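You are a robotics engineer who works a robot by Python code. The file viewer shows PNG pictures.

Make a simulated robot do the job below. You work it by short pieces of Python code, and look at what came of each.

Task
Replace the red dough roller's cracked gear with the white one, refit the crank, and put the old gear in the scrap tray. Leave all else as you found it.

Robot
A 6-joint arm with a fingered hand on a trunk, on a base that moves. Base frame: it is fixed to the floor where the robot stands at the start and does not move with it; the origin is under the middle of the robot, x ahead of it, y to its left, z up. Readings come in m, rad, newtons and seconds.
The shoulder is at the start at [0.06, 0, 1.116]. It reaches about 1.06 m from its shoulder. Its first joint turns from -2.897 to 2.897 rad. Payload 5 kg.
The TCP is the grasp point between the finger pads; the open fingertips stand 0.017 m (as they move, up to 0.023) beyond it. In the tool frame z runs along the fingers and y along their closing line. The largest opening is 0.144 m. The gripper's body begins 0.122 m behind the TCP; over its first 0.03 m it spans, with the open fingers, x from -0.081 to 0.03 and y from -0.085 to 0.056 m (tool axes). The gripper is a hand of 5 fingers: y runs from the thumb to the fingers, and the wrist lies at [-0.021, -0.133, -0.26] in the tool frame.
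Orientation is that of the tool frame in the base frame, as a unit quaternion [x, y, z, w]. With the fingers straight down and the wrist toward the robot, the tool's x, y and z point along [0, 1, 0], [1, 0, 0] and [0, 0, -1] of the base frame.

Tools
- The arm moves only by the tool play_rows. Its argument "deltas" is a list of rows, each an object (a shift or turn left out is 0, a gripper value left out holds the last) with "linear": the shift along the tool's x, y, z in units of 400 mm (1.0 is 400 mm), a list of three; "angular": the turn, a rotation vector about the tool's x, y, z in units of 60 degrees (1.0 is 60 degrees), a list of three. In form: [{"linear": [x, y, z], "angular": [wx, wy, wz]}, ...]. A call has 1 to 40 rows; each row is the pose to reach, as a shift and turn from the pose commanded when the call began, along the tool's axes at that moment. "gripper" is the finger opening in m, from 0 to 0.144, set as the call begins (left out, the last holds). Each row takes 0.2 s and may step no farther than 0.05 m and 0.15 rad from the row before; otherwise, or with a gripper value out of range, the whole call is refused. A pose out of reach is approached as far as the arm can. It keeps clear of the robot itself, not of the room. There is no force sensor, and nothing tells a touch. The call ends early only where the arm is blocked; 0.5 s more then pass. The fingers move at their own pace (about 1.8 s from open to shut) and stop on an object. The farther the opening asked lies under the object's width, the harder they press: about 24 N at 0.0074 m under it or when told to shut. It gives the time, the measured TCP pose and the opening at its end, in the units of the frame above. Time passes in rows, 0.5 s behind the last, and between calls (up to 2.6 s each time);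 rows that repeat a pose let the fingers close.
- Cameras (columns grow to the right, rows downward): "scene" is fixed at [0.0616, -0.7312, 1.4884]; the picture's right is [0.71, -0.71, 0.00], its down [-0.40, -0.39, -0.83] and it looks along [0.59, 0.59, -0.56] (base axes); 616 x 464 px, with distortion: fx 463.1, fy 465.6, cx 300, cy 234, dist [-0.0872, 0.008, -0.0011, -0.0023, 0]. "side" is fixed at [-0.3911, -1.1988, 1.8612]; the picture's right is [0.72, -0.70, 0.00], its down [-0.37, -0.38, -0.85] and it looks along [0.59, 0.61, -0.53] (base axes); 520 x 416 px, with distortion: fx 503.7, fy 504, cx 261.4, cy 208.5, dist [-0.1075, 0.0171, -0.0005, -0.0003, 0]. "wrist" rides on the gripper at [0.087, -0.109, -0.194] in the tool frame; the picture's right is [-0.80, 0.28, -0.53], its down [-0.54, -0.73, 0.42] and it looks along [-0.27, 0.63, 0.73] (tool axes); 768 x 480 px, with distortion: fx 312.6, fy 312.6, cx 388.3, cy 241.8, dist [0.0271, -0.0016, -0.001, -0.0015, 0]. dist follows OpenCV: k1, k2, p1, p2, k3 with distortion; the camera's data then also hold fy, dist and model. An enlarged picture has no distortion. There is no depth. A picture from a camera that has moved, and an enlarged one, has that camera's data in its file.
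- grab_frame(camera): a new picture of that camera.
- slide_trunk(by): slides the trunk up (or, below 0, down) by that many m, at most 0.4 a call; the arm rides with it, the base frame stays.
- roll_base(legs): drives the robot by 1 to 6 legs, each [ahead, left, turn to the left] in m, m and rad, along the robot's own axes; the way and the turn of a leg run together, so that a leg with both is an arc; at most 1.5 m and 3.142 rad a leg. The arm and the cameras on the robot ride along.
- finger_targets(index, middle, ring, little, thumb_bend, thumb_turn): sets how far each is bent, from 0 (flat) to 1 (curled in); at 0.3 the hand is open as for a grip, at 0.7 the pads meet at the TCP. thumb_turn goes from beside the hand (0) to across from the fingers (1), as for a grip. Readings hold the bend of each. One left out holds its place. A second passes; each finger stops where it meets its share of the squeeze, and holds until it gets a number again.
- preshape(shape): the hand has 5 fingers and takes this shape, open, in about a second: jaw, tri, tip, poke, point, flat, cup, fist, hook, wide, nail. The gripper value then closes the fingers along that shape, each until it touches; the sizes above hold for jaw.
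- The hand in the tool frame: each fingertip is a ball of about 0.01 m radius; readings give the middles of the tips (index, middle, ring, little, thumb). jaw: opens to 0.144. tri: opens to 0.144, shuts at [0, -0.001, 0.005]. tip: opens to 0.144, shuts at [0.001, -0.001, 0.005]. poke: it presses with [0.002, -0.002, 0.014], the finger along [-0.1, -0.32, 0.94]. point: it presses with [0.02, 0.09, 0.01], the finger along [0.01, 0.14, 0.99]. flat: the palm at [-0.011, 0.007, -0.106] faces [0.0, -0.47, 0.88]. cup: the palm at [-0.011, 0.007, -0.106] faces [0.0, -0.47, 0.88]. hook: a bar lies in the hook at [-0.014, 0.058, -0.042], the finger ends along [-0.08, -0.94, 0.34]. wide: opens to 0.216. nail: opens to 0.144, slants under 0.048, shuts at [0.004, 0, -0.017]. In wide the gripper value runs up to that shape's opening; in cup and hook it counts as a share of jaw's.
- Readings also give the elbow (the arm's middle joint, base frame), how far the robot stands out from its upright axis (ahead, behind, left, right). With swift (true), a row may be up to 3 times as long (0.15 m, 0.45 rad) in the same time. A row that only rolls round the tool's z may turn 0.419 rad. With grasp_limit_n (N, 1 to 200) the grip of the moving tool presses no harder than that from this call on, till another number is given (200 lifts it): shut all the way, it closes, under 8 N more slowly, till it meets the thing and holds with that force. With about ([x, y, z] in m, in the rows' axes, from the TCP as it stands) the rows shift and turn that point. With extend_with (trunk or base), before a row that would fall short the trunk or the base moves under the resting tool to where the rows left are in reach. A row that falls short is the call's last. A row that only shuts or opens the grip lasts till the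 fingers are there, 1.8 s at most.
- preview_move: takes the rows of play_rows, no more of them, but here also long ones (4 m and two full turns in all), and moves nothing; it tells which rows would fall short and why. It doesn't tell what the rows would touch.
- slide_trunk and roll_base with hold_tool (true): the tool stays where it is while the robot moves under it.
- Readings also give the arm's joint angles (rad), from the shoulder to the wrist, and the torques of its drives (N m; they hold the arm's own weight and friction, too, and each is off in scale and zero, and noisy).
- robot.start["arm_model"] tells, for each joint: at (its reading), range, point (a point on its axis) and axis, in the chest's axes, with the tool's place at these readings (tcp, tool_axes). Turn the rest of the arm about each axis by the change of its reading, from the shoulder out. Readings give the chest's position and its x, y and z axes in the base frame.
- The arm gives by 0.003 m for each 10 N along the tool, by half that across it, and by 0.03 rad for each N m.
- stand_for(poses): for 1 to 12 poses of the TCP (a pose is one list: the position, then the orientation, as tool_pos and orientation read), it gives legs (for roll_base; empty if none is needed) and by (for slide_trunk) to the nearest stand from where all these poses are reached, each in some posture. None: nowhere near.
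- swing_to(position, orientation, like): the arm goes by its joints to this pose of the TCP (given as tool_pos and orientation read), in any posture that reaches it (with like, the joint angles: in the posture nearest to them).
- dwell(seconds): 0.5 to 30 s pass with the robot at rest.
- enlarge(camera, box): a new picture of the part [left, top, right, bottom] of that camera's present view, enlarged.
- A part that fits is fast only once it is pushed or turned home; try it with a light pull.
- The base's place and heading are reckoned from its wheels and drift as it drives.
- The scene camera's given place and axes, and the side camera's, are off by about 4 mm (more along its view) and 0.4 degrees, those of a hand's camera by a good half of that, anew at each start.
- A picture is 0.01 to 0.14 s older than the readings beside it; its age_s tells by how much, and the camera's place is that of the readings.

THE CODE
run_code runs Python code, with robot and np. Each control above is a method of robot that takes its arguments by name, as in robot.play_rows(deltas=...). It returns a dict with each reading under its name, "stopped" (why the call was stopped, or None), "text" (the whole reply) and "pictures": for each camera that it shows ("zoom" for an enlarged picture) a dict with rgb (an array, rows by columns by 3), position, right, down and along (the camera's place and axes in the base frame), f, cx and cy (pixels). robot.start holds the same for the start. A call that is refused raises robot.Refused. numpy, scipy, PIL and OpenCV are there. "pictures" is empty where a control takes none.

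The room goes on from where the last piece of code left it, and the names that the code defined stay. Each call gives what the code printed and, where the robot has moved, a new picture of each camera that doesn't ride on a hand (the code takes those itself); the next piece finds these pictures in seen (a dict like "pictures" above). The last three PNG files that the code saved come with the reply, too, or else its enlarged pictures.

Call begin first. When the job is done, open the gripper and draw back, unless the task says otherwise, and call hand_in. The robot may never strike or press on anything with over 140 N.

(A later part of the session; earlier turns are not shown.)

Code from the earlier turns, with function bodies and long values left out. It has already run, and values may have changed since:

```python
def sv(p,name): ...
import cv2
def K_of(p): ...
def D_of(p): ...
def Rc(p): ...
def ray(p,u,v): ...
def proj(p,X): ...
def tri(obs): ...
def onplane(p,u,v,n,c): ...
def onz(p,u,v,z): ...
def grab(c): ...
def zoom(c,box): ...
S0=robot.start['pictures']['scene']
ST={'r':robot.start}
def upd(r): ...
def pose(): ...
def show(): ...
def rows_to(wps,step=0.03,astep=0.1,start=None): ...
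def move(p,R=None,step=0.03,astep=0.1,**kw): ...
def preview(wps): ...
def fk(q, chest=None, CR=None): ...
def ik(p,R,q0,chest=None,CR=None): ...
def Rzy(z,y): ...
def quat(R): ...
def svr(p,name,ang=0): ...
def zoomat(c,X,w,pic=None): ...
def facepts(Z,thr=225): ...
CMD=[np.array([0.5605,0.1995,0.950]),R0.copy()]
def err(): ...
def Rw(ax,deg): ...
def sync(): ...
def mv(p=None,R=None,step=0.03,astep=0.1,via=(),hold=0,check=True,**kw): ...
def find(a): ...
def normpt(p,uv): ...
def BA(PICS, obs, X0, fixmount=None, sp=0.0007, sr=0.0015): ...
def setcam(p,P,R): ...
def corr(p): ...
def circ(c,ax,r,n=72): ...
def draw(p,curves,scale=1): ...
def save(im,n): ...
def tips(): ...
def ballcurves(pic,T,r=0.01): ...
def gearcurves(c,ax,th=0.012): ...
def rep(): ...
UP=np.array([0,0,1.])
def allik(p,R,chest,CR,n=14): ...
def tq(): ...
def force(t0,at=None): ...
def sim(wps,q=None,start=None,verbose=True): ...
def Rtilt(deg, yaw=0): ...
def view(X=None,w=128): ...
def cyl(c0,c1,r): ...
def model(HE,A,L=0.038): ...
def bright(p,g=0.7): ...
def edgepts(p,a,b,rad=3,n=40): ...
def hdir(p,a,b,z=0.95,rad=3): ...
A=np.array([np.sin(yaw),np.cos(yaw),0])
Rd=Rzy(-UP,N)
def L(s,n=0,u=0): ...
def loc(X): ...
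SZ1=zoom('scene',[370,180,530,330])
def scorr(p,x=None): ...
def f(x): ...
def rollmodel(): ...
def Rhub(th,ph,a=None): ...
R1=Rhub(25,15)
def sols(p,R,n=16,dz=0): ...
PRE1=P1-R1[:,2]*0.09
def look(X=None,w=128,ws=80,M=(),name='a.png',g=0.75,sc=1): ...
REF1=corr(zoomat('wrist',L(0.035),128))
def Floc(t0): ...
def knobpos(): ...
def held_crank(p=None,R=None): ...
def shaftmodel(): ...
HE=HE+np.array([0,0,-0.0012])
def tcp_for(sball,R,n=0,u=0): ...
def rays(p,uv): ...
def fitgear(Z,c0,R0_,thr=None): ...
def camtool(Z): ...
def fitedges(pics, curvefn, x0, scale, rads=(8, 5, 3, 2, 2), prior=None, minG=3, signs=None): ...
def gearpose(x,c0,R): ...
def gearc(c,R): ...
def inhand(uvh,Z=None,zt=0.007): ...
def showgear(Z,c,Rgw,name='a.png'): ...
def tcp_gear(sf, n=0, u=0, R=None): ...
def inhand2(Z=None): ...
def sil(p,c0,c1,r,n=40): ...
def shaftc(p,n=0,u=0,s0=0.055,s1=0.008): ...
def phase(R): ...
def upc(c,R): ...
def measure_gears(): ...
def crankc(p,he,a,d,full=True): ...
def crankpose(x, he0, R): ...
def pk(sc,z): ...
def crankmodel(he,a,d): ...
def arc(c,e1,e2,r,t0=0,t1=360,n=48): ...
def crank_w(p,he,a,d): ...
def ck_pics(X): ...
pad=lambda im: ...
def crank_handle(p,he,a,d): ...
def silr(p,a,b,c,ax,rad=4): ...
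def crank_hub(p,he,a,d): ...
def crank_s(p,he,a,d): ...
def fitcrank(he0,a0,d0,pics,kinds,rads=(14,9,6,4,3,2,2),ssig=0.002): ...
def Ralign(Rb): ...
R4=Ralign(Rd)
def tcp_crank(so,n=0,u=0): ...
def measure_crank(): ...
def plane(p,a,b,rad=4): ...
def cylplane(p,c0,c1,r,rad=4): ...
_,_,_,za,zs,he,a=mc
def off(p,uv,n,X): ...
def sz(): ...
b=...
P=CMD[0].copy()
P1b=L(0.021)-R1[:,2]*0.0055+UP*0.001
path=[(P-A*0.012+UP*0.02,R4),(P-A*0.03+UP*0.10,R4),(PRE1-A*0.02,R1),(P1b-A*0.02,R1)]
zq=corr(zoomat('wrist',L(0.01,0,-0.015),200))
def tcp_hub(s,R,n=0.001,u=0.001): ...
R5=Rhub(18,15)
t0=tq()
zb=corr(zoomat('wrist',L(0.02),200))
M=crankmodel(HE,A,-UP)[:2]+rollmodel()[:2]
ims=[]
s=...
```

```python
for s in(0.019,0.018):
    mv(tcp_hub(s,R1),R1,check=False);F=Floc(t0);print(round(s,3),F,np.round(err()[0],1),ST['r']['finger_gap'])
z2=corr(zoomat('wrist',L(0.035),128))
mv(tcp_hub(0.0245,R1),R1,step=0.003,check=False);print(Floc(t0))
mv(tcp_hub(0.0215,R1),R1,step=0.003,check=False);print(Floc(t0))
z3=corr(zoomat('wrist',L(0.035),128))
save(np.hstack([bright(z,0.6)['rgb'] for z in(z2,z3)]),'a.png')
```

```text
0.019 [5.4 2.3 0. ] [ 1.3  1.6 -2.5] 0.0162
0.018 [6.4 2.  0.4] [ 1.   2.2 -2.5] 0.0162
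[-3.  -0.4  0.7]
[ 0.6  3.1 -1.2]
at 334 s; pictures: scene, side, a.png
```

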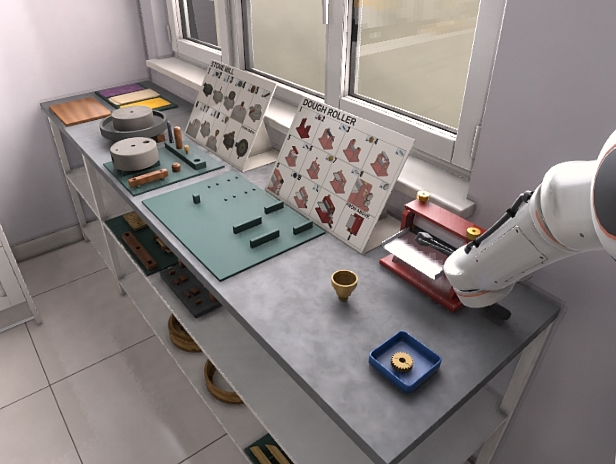

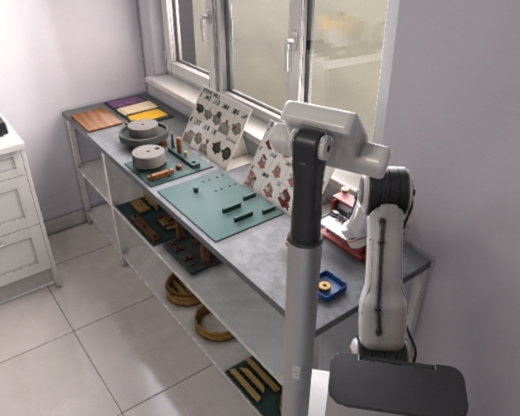

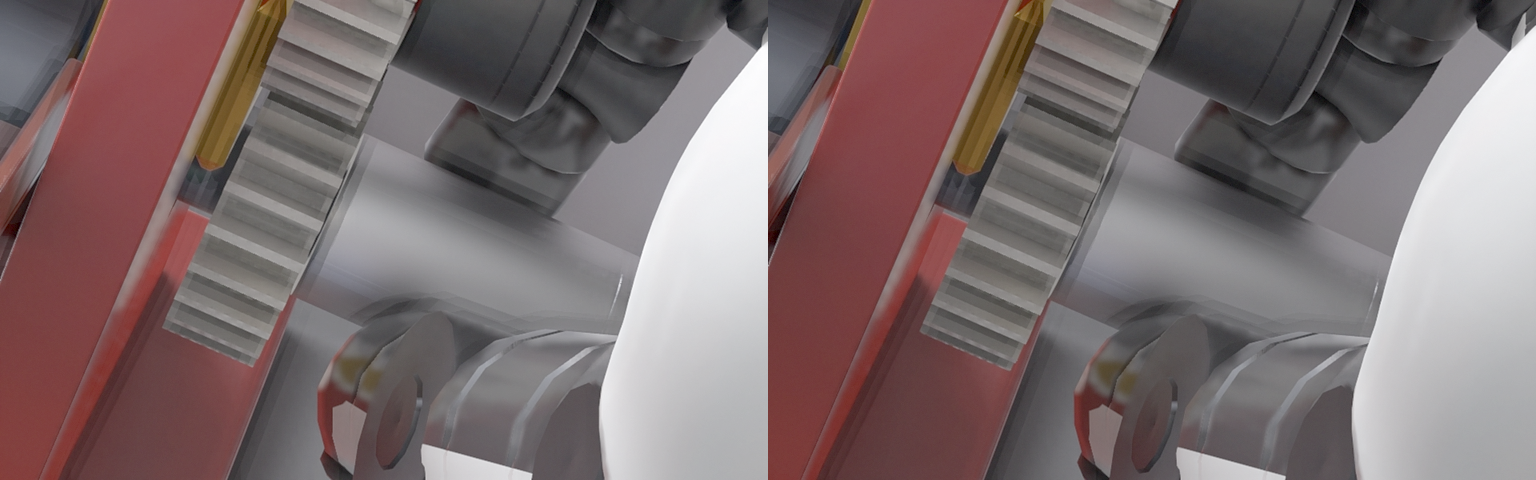

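```python
mv(check=False,gripper=0.05,hold=3);rep()
P=CMD[0].copy()
mv(P-A*0.017,step=0.006,check=False)
mv(PRE1,R1,via=[(PRE1-A*0.016,R1)],step=0.015,hold=2)
FIN1=corr(zoomat('wrist',L(0.035,0,0.0012),128))
g0=cv2.cvtColor(REF1['rgb'],cv2.COLOR_RGB2GRAY).astype('float32');g1=cv2.cvtColor(FIN1['rgb'],cv2.COLOR_RGB2GRAY).astype('float32')
def mt(box):
    l,t,r,b=box;res=cv2.matchTemplate(cv2.GaussianBlur(g1,(0,0),1),cv2.GaussianBlur(g0,(0,0),1)[t:b,l:r],cv2.TM_CCOEFF_NORMED)
    sub=res[max(t-25,0):t+25,l-25:l+25];_,m,_,p=cv2.minMaxLoc(sub);return p[0]-25,p[1]+max(t-25,0)-t,round(m,2)
print('plate',mt((110,26,225,130)),'cap',mt((440,26,560,175)),'hub end',mt((520,225,610,305)))
save(np.hstack([bright(z)['rgb'] for z in(REF1,FIN1)]),'a.png')
```

```text
[ 0.8765 -0.519   0.8887] [-1.1  0.2 -1.9] gap 0.0517 tq [-0.31, -25.6, 2.4, -14.43, -1.04, 2.06, 0.08] tips [[0.4, 36.0, 7.1], [-13.4, -5.3, -67.3], [0.0, -36.4, 3.5]]
plate (-4, 6, 0.93) cap (-13, 4, 1.0) hub end (-5, 9, 1.0)
at 339 s; pictures: scene, side, a.png
```

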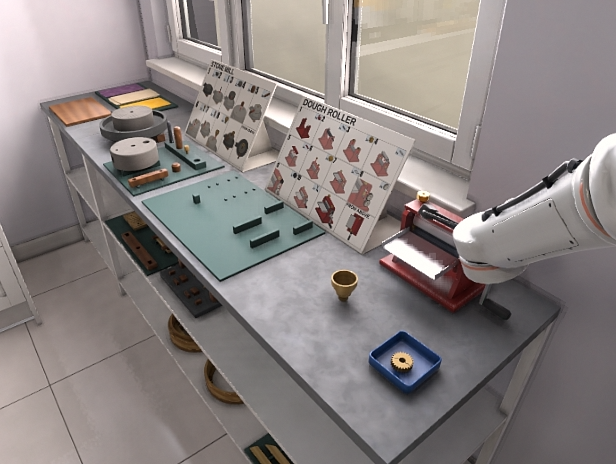

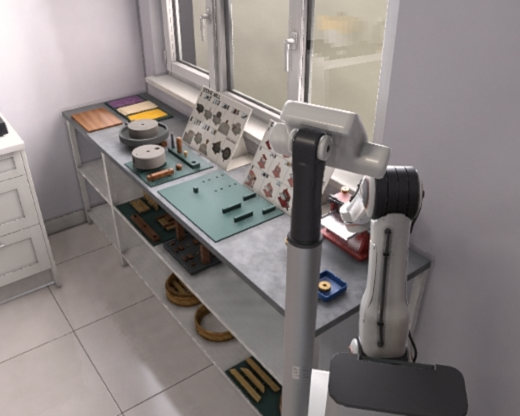

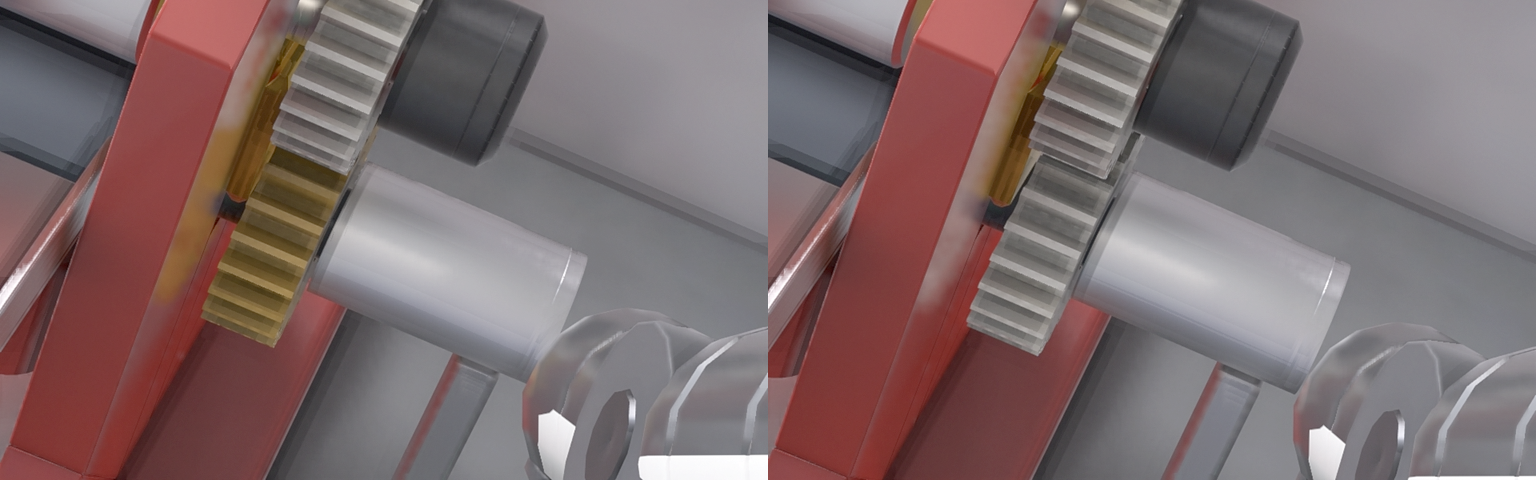

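```python
path=[([0.78,-0.60,1.04],Rd),([0.70,-0.88,1.08],Rd)]
sim(path)
mv(*path[0],astep=0.06,step=0.02);mv(*path[1],step=0.03)
upd(robot.preshape(shape='jaw'));mv(gripper=0.144,grasp_limit_n=200,hold=2)
upd(robot.dwell(seconds=5));show()
SF_=grab('scene');SZ3=zoom('scene',[370,180,530,330]);SZ4=zoom('scene',[355,315,465,398])
save(np.hstack([bright(z)['rgb'] for z in(SZ1,SZ3)]),'a.png');sv(SZ4,'b.png')
a=S0['rgb'].astype(float);b=SF_['rgb'].astype(float)
save(np.hstack([S0['rgb'],SF_['rgb'],np.clip(np.abs(a-b*a.mean()/b.mean())*3,0,255).astype('uint8')]),'c.png')
```

```text
to [ 0.78 -0.6   1.04] q [-0.07  0.1   1.82 -0.88  0.98  0.87] maxstep 0.20 err 0.0000 min|q6| 0.64 margin 0.49 elbow [ 0.33 -0.84  1.4 ] wrist [ 0.65 -0.6   1.3 ]
to [ 0.7  -0.88  1.08] q [ 0.55 -0.43  2.23 -0.38  0.83  0.05] maxstep 0.09 err 0.0000 min|q6| 0.83 margin 0.34 elbow [ 0.16 -0.89  1.39] wrist [ 0.57 -0.88  1.34]
Traceback (most recent call last):
  File "code74", line 4, in <module>
    mv(*path[0],astep=0.06,step=0.02);mv(*path[1],step=0.03)
                                      ~~^^^^^^^^^^^^^^^^^^^^
  File "code11", line 11, in mv
    if not t.startswith('every row is in reach'): raise RuntimeError(t)
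                                                  ^^^^^^^^^^^^^^^^^^^^^
RuntimeError: would fall short: row 10 (row 10: the arm would meet the robot's body; short by 0.005 m and 0.0 rad; the last pose is in reach with the trunk moved by 0.05 m; with extend_with the robot looks for a place from which the rows are in reach)
fingertips at the last pose, as now bent (base frame): [[0.735, -0.886, 1.072], [0.692, -0.893, 1.145], [0.684, -0.914, 1.157], [0.68, -0.931, 1.166], [0.663, -0.875, 1.074]]
at 342 s; pictures: scene, side
```

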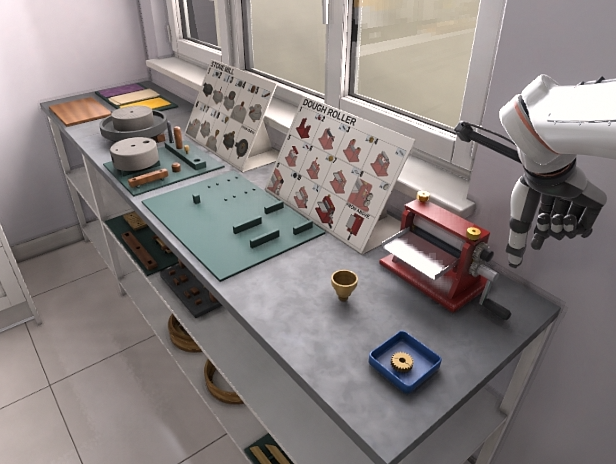

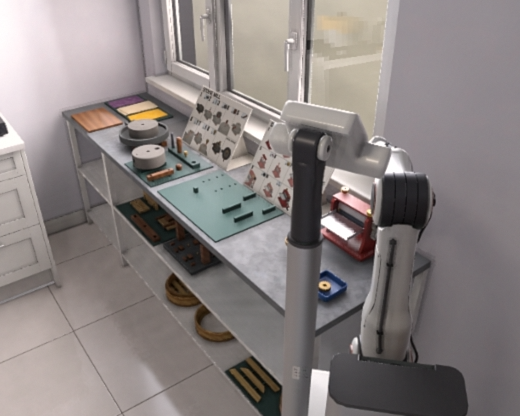

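```python
mv([0.76,-0.84,1.06],Rd,step=0.03)
upd(robot.preshape(shape='jaw'));mv(gripper=0.144,grasp_limit_n=200,hold=2)
upd(robot.dwell(seconds=5));show()
SF_=grab('scene');SZ3=zoom('scene',[370,180,530,330]);SZ4=zoom('scene',[355,315,465,398])
save(np.hstack([bright(z)['rgb'] for z in(SZ1,SZ3)]),'a.png');sv(SZ4,'b.png')
a=S0['rgb'].astype(float);b=SF_['rgb'].astype(float)
save(np.hstack([S0['rgb'],SF_['rgb'],np.clip(np.abs(a-b*a.mean()/b.mean())*3,0,255).astype('uint8')]),'c.png')
```

```text
t 351.6 pos [ 0.758  -0.8425  1.0575] x [0.1424 0.9898 0.0004] y [ 0.9898 -0.1424  0.0056] z [ 0.0056 -0.0004 -1.    ] gap 0.1356 q [0.447, -0.239, 0.0, 2.128, -0.476, 0.744, 0.264]
at 352 s; pictures: scene, side, a.png, b.png, c.png
```

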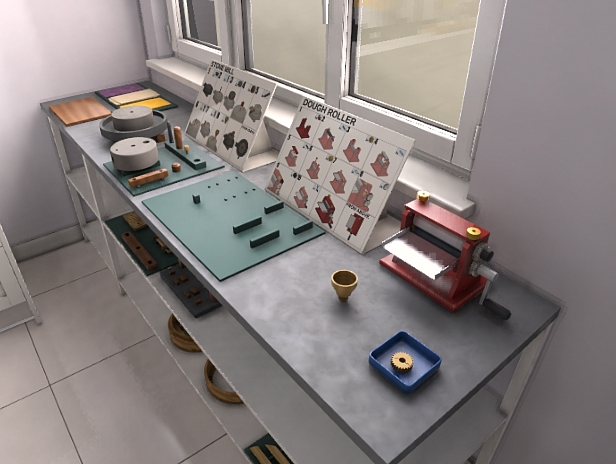

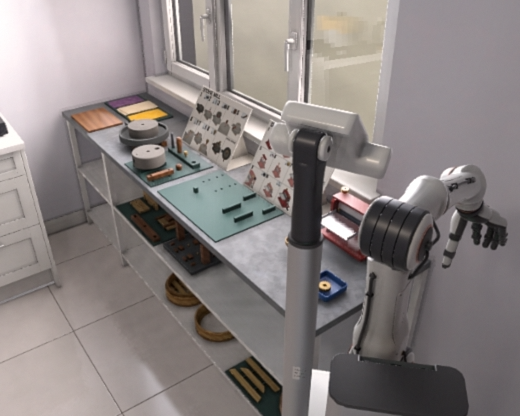

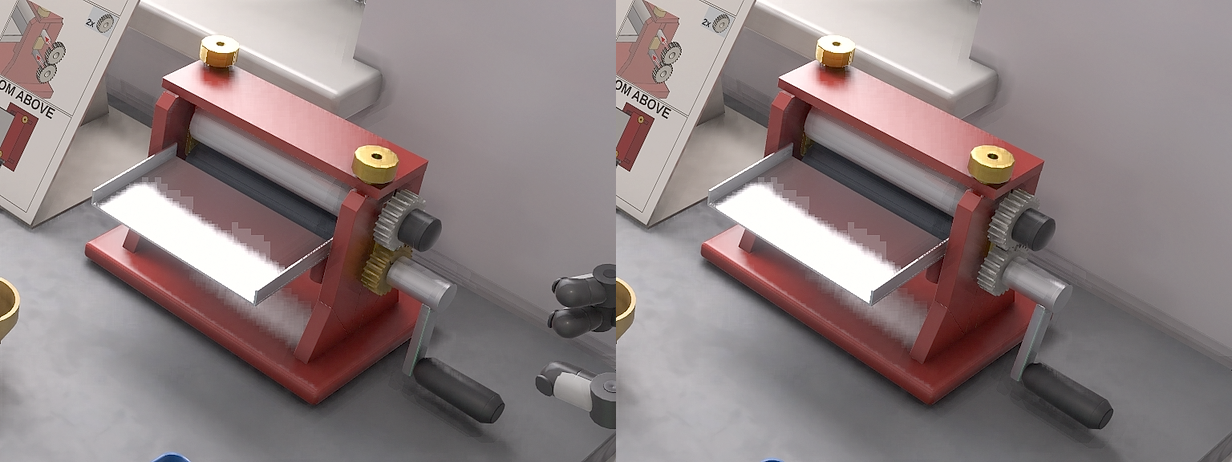

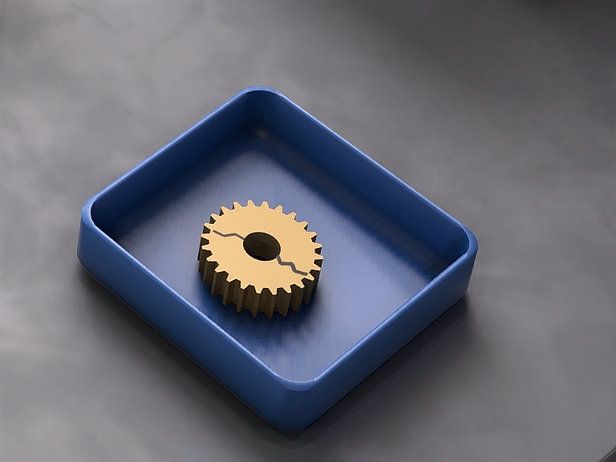

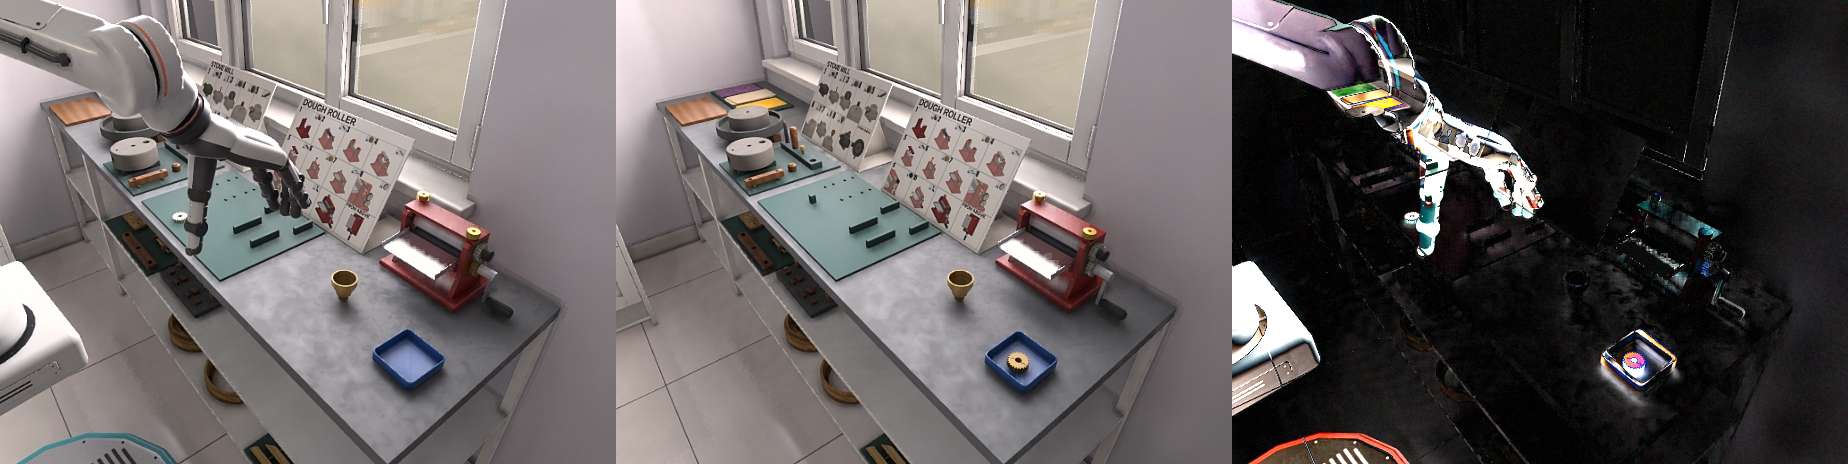

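Request:
hand_in()

```text
Handed in.
```

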